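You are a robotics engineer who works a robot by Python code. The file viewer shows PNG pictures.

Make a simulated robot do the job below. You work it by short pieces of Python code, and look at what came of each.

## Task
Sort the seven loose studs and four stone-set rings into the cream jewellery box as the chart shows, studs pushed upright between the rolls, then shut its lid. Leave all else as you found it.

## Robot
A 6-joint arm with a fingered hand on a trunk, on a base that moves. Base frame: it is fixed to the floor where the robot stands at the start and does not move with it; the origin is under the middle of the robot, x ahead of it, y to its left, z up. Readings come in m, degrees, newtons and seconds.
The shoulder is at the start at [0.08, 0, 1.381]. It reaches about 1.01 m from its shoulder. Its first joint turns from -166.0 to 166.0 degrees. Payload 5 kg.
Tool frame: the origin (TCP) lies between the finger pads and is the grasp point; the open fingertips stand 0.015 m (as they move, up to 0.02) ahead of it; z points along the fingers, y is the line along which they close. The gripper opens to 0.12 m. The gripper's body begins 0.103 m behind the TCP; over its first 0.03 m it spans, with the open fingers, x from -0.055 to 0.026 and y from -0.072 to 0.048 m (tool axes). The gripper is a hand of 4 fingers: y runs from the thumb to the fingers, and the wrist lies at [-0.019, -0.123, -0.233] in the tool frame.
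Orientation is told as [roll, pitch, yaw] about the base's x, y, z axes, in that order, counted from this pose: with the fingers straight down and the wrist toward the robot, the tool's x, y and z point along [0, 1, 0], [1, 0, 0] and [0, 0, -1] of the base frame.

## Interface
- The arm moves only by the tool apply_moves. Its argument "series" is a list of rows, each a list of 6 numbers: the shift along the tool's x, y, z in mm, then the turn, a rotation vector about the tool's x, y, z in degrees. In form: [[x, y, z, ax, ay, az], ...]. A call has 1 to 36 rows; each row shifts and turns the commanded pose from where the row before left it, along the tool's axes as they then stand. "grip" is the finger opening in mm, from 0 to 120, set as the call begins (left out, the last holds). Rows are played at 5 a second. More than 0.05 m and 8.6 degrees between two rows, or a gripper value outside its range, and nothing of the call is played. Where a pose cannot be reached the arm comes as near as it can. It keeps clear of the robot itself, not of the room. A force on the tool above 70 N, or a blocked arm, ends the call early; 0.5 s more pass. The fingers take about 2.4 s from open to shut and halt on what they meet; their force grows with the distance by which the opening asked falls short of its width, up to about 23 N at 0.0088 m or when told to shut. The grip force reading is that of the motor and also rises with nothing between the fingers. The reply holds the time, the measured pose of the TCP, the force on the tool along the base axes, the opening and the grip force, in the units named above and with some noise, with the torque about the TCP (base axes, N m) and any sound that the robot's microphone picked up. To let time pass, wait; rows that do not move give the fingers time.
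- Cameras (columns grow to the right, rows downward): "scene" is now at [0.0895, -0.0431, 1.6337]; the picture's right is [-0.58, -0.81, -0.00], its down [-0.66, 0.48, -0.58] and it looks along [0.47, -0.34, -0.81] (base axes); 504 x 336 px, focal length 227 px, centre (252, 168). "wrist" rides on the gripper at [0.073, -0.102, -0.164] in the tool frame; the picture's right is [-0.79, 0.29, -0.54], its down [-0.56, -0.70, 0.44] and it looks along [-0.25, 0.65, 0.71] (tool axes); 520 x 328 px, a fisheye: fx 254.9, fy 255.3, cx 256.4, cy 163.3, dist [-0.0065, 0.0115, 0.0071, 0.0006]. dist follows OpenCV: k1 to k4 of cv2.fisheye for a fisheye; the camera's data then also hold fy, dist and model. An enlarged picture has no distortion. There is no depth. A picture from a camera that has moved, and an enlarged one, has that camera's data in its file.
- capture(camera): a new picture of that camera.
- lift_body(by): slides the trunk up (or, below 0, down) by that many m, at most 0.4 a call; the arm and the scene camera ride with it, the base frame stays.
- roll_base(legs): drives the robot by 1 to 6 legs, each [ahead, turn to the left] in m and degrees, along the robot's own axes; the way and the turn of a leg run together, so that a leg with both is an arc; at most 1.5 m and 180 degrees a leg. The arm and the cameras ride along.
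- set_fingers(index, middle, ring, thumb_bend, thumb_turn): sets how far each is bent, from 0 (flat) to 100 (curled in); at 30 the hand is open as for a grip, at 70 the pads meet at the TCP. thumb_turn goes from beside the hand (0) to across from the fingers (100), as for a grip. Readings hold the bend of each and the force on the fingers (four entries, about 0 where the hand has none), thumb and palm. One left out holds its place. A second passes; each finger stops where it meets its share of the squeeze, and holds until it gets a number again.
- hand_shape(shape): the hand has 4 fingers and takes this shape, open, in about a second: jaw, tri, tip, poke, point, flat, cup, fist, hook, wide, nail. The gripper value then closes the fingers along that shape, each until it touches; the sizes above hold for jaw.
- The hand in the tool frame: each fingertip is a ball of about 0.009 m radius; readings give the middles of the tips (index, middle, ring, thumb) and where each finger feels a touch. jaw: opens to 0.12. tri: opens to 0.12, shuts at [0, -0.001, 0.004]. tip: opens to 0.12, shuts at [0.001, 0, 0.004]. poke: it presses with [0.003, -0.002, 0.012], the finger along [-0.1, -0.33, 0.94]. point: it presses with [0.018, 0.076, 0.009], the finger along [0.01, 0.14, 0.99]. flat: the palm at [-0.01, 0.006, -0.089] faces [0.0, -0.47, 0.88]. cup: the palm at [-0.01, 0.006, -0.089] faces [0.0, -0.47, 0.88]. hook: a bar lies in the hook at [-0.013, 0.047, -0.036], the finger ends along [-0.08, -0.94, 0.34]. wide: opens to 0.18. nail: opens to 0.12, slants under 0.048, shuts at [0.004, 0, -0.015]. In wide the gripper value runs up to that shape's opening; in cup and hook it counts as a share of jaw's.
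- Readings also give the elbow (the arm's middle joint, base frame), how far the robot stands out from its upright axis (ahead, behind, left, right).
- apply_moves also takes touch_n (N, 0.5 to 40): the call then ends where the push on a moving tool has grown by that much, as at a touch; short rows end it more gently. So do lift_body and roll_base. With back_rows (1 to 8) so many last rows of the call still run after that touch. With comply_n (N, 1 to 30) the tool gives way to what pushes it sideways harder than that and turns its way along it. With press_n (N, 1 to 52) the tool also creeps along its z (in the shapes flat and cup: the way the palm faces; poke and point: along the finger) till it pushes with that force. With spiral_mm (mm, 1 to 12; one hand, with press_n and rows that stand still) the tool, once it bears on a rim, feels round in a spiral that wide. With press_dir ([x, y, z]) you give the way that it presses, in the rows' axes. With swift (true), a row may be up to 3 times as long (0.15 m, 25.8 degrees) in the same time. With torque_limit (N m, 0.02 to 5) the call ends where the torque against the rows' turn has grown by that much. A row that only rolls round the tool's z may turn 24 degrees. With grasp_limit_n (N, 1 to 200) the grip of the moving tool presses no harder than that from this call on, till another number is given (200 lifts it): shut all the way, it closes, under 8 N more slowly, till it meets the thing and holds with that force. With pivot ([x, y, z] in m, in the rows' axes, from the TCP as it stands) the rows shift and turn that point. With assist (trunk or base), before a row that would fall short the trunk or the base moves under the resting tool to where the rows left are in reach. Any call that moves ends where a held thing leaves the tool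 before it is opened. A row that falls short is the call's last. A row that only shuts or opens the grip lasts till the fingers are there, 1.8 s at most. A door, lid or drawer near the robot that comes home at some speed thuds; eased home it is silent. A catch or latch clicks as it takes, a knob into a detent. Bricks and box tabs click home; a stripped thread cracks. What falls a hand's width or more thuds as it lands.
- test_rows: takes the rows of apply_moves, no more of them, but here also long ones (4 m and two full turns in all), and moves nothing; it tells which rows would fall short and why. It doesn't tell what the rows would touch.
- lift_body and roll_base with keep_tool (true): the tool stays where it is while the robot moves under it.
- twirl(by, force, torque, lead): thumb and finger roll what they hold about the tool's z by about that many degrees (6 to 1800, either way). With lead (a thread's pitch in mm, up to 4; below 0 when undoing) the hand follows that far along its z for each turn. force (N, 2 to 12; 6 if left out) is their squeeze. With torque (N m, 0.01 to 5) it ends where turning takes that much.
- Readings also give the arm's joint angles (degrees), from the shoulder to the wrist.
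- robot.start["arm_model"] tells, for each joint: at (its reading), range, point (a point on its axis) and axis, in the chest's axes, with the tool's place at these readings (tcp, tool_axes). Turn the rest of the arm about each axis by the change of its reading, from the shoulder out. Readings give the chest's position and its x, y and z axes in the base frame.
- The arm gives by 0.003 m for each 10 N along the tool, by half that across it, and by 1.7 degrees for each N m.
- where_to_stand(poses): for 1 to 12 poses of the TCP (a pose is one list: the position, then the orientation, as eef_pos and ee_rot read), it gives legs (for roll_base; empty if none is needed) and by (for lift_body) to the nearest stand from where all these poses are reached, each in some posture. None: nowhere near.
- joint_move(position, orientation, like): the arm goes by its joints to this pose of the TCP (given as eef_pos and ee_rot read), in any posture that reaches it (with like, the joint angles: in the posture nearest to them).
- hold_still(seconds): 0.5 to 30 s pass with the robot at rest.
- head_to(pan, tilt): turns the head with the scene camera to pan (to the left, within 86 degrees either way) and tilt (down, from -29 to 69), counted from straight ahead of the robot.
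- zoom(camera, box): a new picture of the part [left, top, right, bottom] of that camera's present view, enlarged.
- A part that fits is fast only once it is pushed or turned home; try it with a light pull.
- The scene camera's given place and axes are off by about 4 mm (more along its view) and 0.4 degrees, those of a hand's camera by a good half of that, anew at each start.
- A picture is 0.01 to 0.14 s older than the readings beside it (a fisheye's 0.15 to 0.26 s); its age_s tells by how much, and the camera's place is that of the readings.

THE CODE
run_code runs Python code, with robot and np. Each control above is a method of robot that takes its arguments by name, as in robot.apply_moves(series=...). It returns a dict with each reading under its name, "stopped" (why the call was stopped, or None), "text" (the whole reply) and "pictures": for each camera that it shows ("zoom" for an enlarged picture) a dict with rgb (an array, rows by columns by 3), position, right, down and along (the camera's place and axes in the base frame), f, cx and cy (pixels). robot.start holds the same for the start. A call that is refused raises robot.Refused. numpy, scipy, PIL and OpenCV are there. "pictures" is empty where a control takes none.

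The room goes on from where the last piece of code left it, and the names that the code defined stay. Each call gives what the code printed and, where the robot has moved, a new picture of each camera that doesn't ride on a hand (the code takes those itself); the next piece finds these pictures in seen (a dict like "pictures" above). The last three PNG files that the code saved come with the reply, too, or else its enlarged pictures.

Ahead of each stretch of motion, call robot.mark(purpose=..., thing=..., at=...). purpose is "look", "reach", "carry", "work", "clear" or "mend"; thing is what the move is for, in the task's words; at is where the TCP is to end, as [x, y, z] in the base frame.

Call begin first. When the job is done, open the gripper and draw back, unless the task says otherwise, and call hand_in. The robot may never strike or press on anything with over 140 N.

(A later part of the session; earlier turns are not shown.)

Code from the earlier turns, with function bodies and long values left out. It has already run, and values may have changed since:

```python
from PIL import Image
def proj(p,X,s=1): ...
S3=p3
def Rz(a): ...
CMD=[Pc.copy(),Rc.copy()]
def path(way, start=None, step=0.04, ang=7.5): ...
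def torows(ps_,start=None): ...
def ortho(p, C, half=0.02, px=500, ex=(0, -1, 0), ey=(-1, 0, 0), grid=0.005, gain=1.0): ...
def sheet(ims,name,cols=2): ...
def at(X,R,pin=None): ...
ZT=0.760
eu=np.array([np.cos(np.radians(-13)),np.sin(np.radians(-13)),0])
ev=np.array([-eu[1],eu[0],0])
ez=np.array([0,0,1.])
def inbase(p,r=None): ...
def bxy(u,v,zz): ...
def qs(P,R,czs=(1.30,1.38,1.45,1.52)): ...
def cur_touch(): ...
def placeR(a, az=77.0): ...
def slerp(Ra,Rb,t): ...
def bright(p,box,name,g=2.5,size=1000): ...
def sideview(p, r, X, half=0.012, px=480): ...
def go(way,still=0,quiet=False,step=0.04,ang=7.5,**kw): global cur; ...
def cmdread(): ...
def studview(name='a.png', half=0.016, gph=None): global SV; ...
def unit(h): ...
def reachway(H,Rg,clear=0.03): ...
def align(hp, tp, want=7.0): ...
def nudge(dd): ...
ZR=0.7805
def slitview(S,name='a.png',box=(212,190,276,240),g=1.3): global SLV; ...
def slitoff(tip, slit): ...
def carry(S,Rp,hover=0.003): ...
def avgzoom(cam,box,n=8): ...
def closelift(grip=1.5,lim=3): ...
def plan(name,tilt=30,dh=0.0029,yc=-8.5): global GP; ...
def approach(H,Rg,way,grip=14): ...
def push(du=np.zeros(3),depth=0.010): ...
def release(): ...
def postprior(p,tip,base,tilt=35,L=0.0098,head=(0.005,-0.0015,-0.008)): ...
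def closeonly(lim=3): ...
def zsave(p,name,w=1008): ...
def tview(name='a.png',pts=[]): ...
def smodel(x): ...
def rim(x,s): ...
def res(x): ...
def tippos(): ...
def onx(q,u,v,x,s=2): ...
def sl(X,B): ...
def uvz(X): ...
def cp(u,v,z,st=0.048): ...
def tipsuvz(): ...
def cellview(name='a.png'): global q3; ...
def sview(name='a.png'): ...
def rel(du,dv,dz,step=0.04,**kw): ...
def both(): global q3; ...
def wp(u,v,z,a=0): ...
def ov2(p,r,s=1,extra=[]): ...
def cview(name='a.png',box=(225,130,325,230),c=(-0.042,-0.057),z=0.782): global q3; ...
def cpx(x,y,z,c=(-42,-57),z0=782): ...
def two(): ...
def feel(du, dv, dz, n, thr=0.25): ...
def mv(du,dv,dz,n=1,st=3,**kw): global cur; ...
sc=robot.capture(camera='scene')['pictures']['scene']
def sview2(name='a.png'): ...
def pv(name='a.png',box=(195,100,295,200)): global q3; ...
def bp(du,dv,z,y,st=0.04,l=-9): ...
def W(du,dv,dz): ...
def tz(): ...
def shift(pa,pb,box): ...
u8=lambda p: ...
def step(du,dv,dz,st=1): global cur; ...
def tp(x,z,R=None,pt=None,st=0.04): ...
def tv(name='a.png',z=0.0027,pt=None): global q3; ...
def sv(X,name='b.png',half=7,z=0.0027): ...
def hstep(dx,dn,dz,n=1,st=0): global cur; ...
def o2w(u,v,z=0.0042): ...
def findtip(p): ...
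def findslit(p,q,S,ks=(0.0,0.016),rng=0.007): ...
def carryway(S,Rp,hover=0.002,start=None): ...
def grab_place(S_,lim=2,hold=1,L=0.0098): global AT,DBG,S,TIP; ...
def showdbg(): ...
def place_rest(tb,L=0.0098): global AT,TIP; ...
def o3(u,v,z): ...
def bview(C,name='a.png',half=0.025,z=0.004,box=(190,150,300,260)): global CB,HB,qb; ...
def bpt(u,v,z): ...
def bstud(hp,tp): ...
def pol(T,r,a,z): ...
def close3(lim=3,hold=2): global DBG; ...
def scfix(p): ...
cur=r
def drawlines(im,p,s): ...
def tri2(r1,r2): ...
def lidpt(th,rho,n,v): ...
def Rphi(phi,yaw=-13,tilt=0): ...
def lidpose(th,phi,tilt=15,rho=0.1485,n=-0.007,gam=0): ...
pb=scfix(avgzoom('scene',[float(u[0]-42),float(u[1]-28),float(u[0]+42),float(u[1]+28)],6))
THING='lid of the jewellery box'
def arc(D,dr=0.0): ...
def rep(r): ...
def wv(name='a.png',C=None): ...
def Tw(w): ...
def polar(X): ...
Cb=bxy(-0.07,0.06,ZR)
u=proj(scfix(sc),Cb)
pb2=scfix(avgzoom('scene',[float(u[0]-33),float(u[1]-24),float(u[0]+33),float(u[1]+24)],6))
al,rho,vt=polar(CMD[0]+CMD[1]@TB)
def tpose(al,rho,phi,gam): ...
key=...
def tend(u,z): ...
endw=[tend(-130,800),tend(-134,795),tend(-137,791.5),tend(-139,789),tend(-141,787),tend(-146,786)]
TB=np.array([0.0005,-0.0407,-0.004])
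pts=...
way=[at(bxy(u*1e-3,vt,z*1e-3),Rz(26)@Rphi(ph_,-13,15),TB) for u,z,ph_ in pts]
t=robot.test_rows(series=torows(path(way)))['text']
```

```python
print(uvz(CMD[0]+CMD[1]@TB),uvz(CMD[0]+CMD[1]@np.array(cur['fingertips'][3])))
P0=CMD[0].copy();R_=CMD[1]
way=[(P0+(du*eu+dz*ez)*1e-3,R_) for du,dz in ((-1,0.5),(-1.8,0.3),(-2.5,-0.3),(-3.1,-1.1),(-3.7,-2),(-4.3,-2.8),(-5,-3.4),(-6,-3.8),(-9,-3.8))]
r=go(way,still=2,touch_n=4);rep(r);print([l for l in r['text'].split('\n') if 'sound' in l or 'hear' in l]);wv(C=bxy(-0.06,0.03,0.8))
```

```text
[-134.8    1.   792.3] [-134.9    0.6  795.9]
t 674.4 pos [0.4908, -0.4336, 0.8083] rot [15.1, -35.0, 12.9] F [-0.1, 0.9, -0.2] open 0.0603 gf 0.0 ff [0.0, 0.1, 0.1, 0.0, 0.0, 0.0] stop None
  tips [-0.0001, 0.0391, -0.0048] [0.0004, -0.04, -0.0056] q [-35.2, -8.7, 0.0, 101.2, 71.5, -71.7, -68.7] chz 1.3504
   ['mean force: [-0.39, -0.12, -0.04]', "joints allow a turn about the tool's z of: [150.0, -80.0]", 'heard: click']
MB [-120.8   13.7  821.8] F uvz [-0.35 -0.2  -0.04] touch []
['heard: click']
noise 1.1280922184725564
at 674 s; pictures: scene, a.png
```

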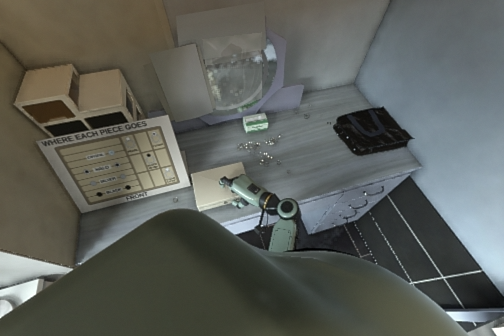

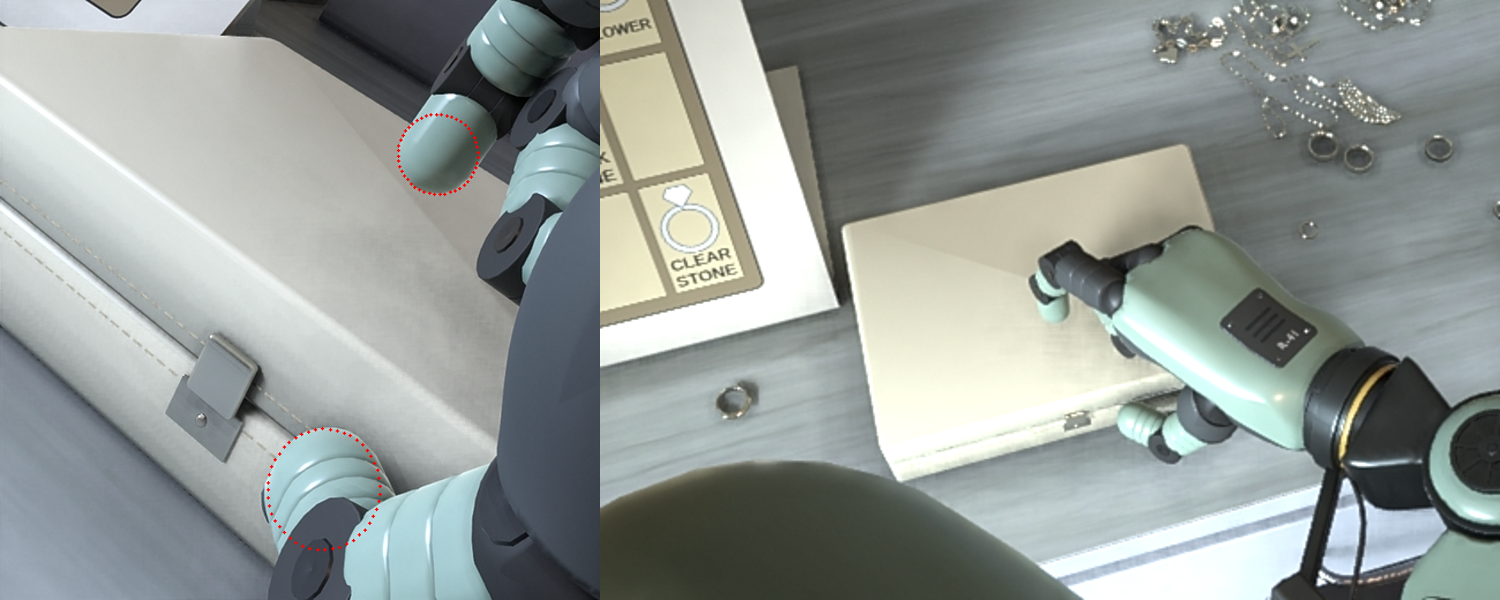

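```python
p=avgzoom('wrist',[150,170,270,270],3);q=inbase(p,cmdread());q['rgb']=p['rgb']
im=ortho(q,bxy(-0.129,0.04,0.783),0.03,900,ex=-ev,ey=-ez,grid=0.005,gain=1.1);im.save('a.png');print(uvz(q['position']))
```

```text
noise 1.2222620452333128
[-292.   -37.2  894.6]
at 674 s; pictures: a.png
```

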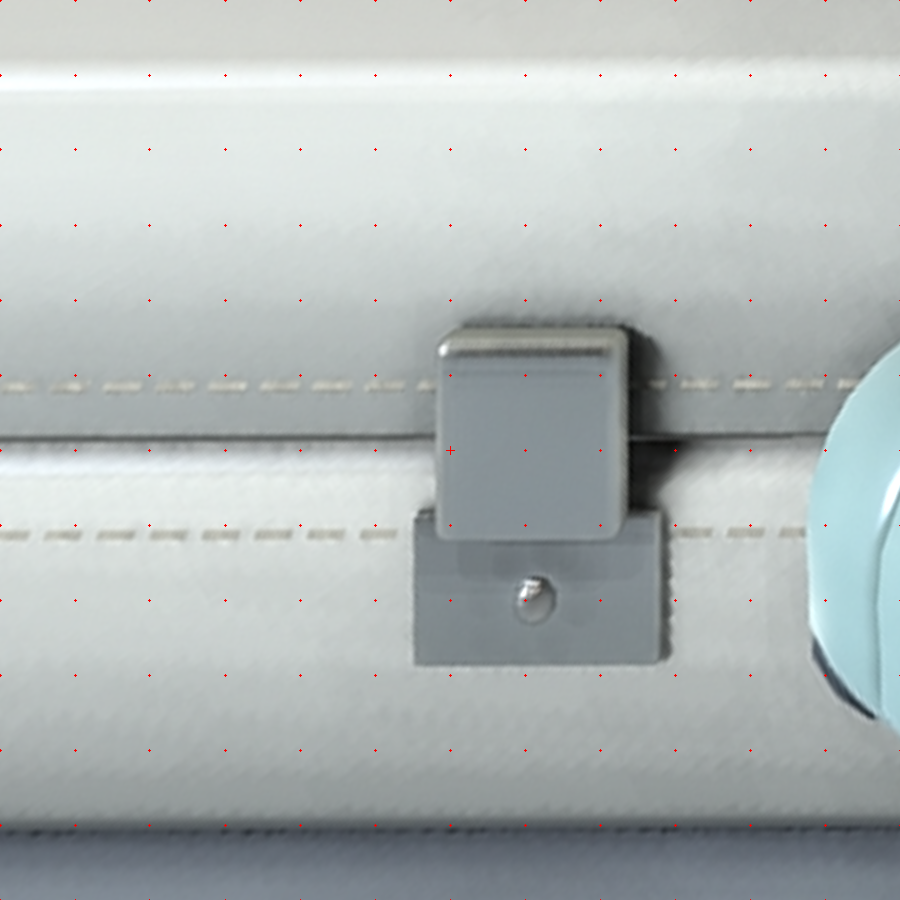

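```python
P0=CMD[0].copy();R_=CMD[1].copy()
way=[(P0-0.010*eu+0.035*ez,R_),(P0-0.015*eu-0.16*ev+0.19*ez,Rz(10)@R_)]
t=robot.test_rows(series=torows(path(way)))['text'];print(t[:200])
if t.startswith('every'):
    robot.mark(purpose='clear',thing=THING,at=list(way[-1][0]))
    r=go(way,grip=120,grasp_limit_n=200,still=2)
    u=proj(scfix(sc),bxy(0.0,-0.03,0.78));pf_=avgzoom('scene',[float(u[0]-105),float(u[1]-70),float(u[0]+105),float(u[1]+70)],6)
    Image.fromarray(np.clip(pf_['rgb']*1.25,0,255).astype('u1')).resize((1260,840),Image.BICUBIC).save('a.png')
    Cq=bxy(0.03,-0.06,ZT+0.002)
    pz_=scfix(avgzoom('scene',[float(u[0]-75),float(u[1]-55),float(u[0]+75),float(u[1]+45)],6))
    sheet([ortho(S3,Cq,0.27,750,ex=-ev,ey=-eu,grid=0.05,gain=1.2),ortho(pz_,Cq,0.27,750,ex=-ev,ey=-eu,grid=0.05,gain=1.2)],'b.png')
```

```text
every row is in reach
fingertips at the last pose, as now bent (base frame): [[0.468, -0.577, 1.025], [0.421, -0.624, 1.038], [0.424, -0.648, 1.039], [0.409, -0.603, 0.98]]
t 676.4 pos [0.4408, -0.5863, 1.0004] rot [15.0, -35.2, 23.0] F [0.1, 0.2, -0.5] open 0.114 gf 0.1 ff [0.0, 0.1, 0.1, 0.0, 0.1, 0.0] stop None
  tips [-0.0002, 0.0684, 0.0028] [-0.0003, -0.0688, 0.0019] q [-15.8, 15.2, 0.0, 105.8, 80.1, -106.3, -49.0] chz 1.3505
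   ['mean force: [-0.29, -0.37, 0.31]', "joints allow a turn about the tool's z of: [100.0, -20.0]"]
noise 1.1319970991546358
noise 1.1319666149880132
at 676 s; pictures: scene, a.png, b.png
```

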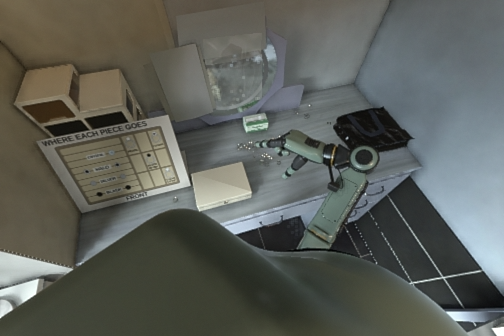

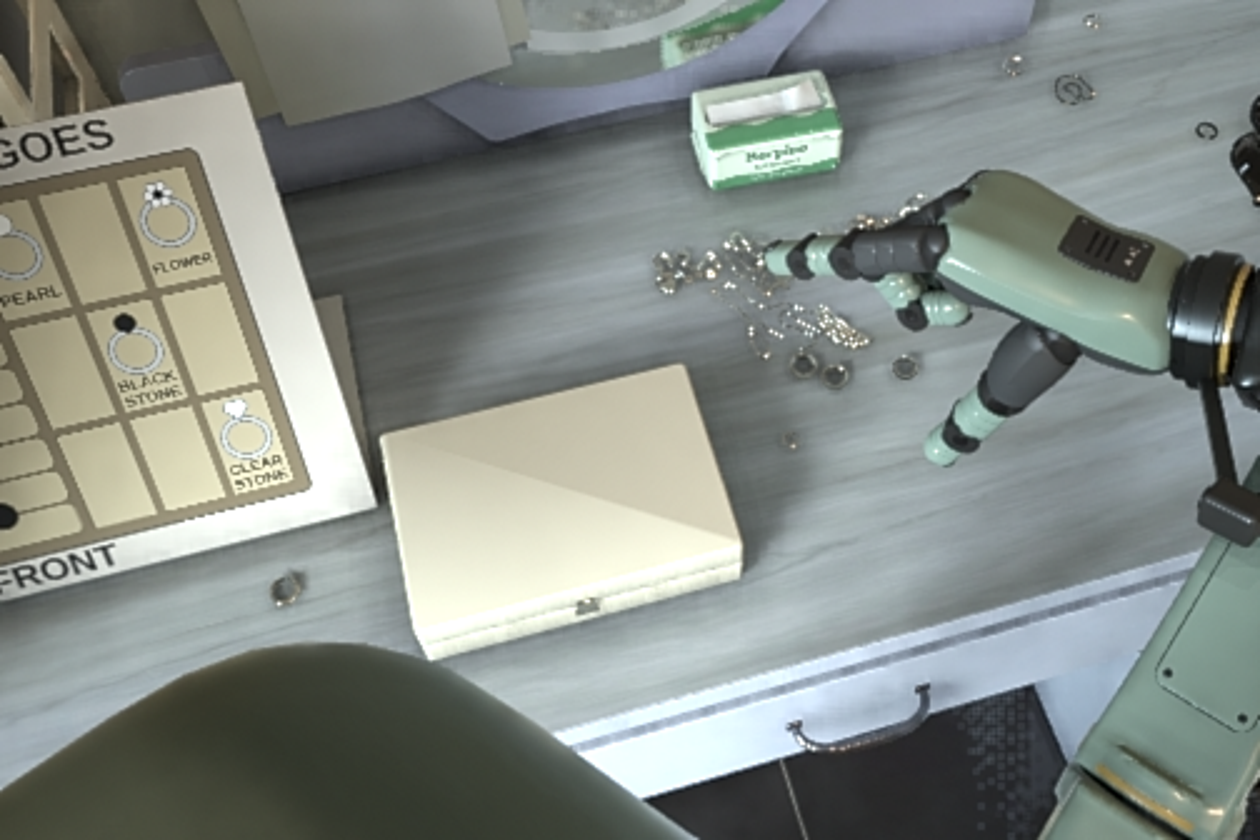

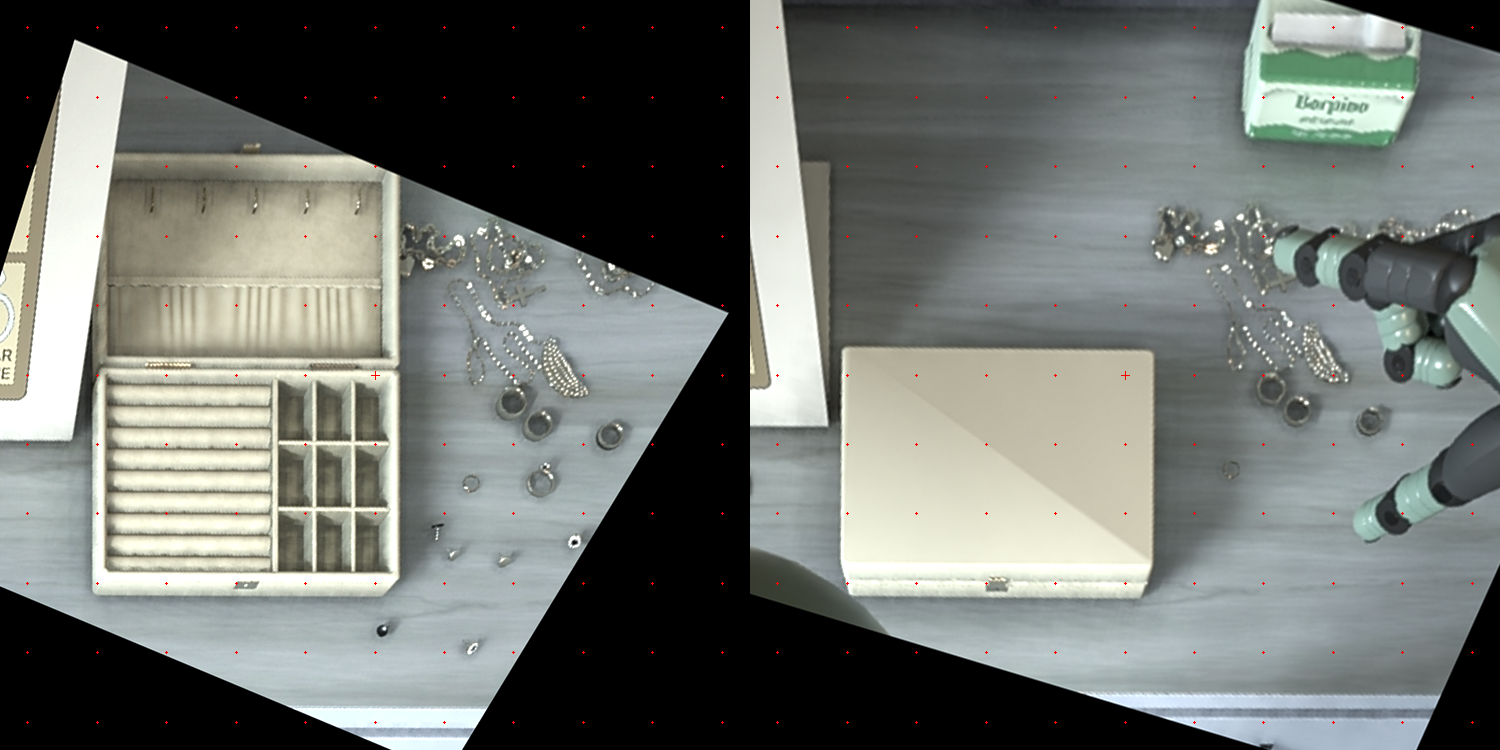

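Request:
hand_in()

```text
Handed in.
```

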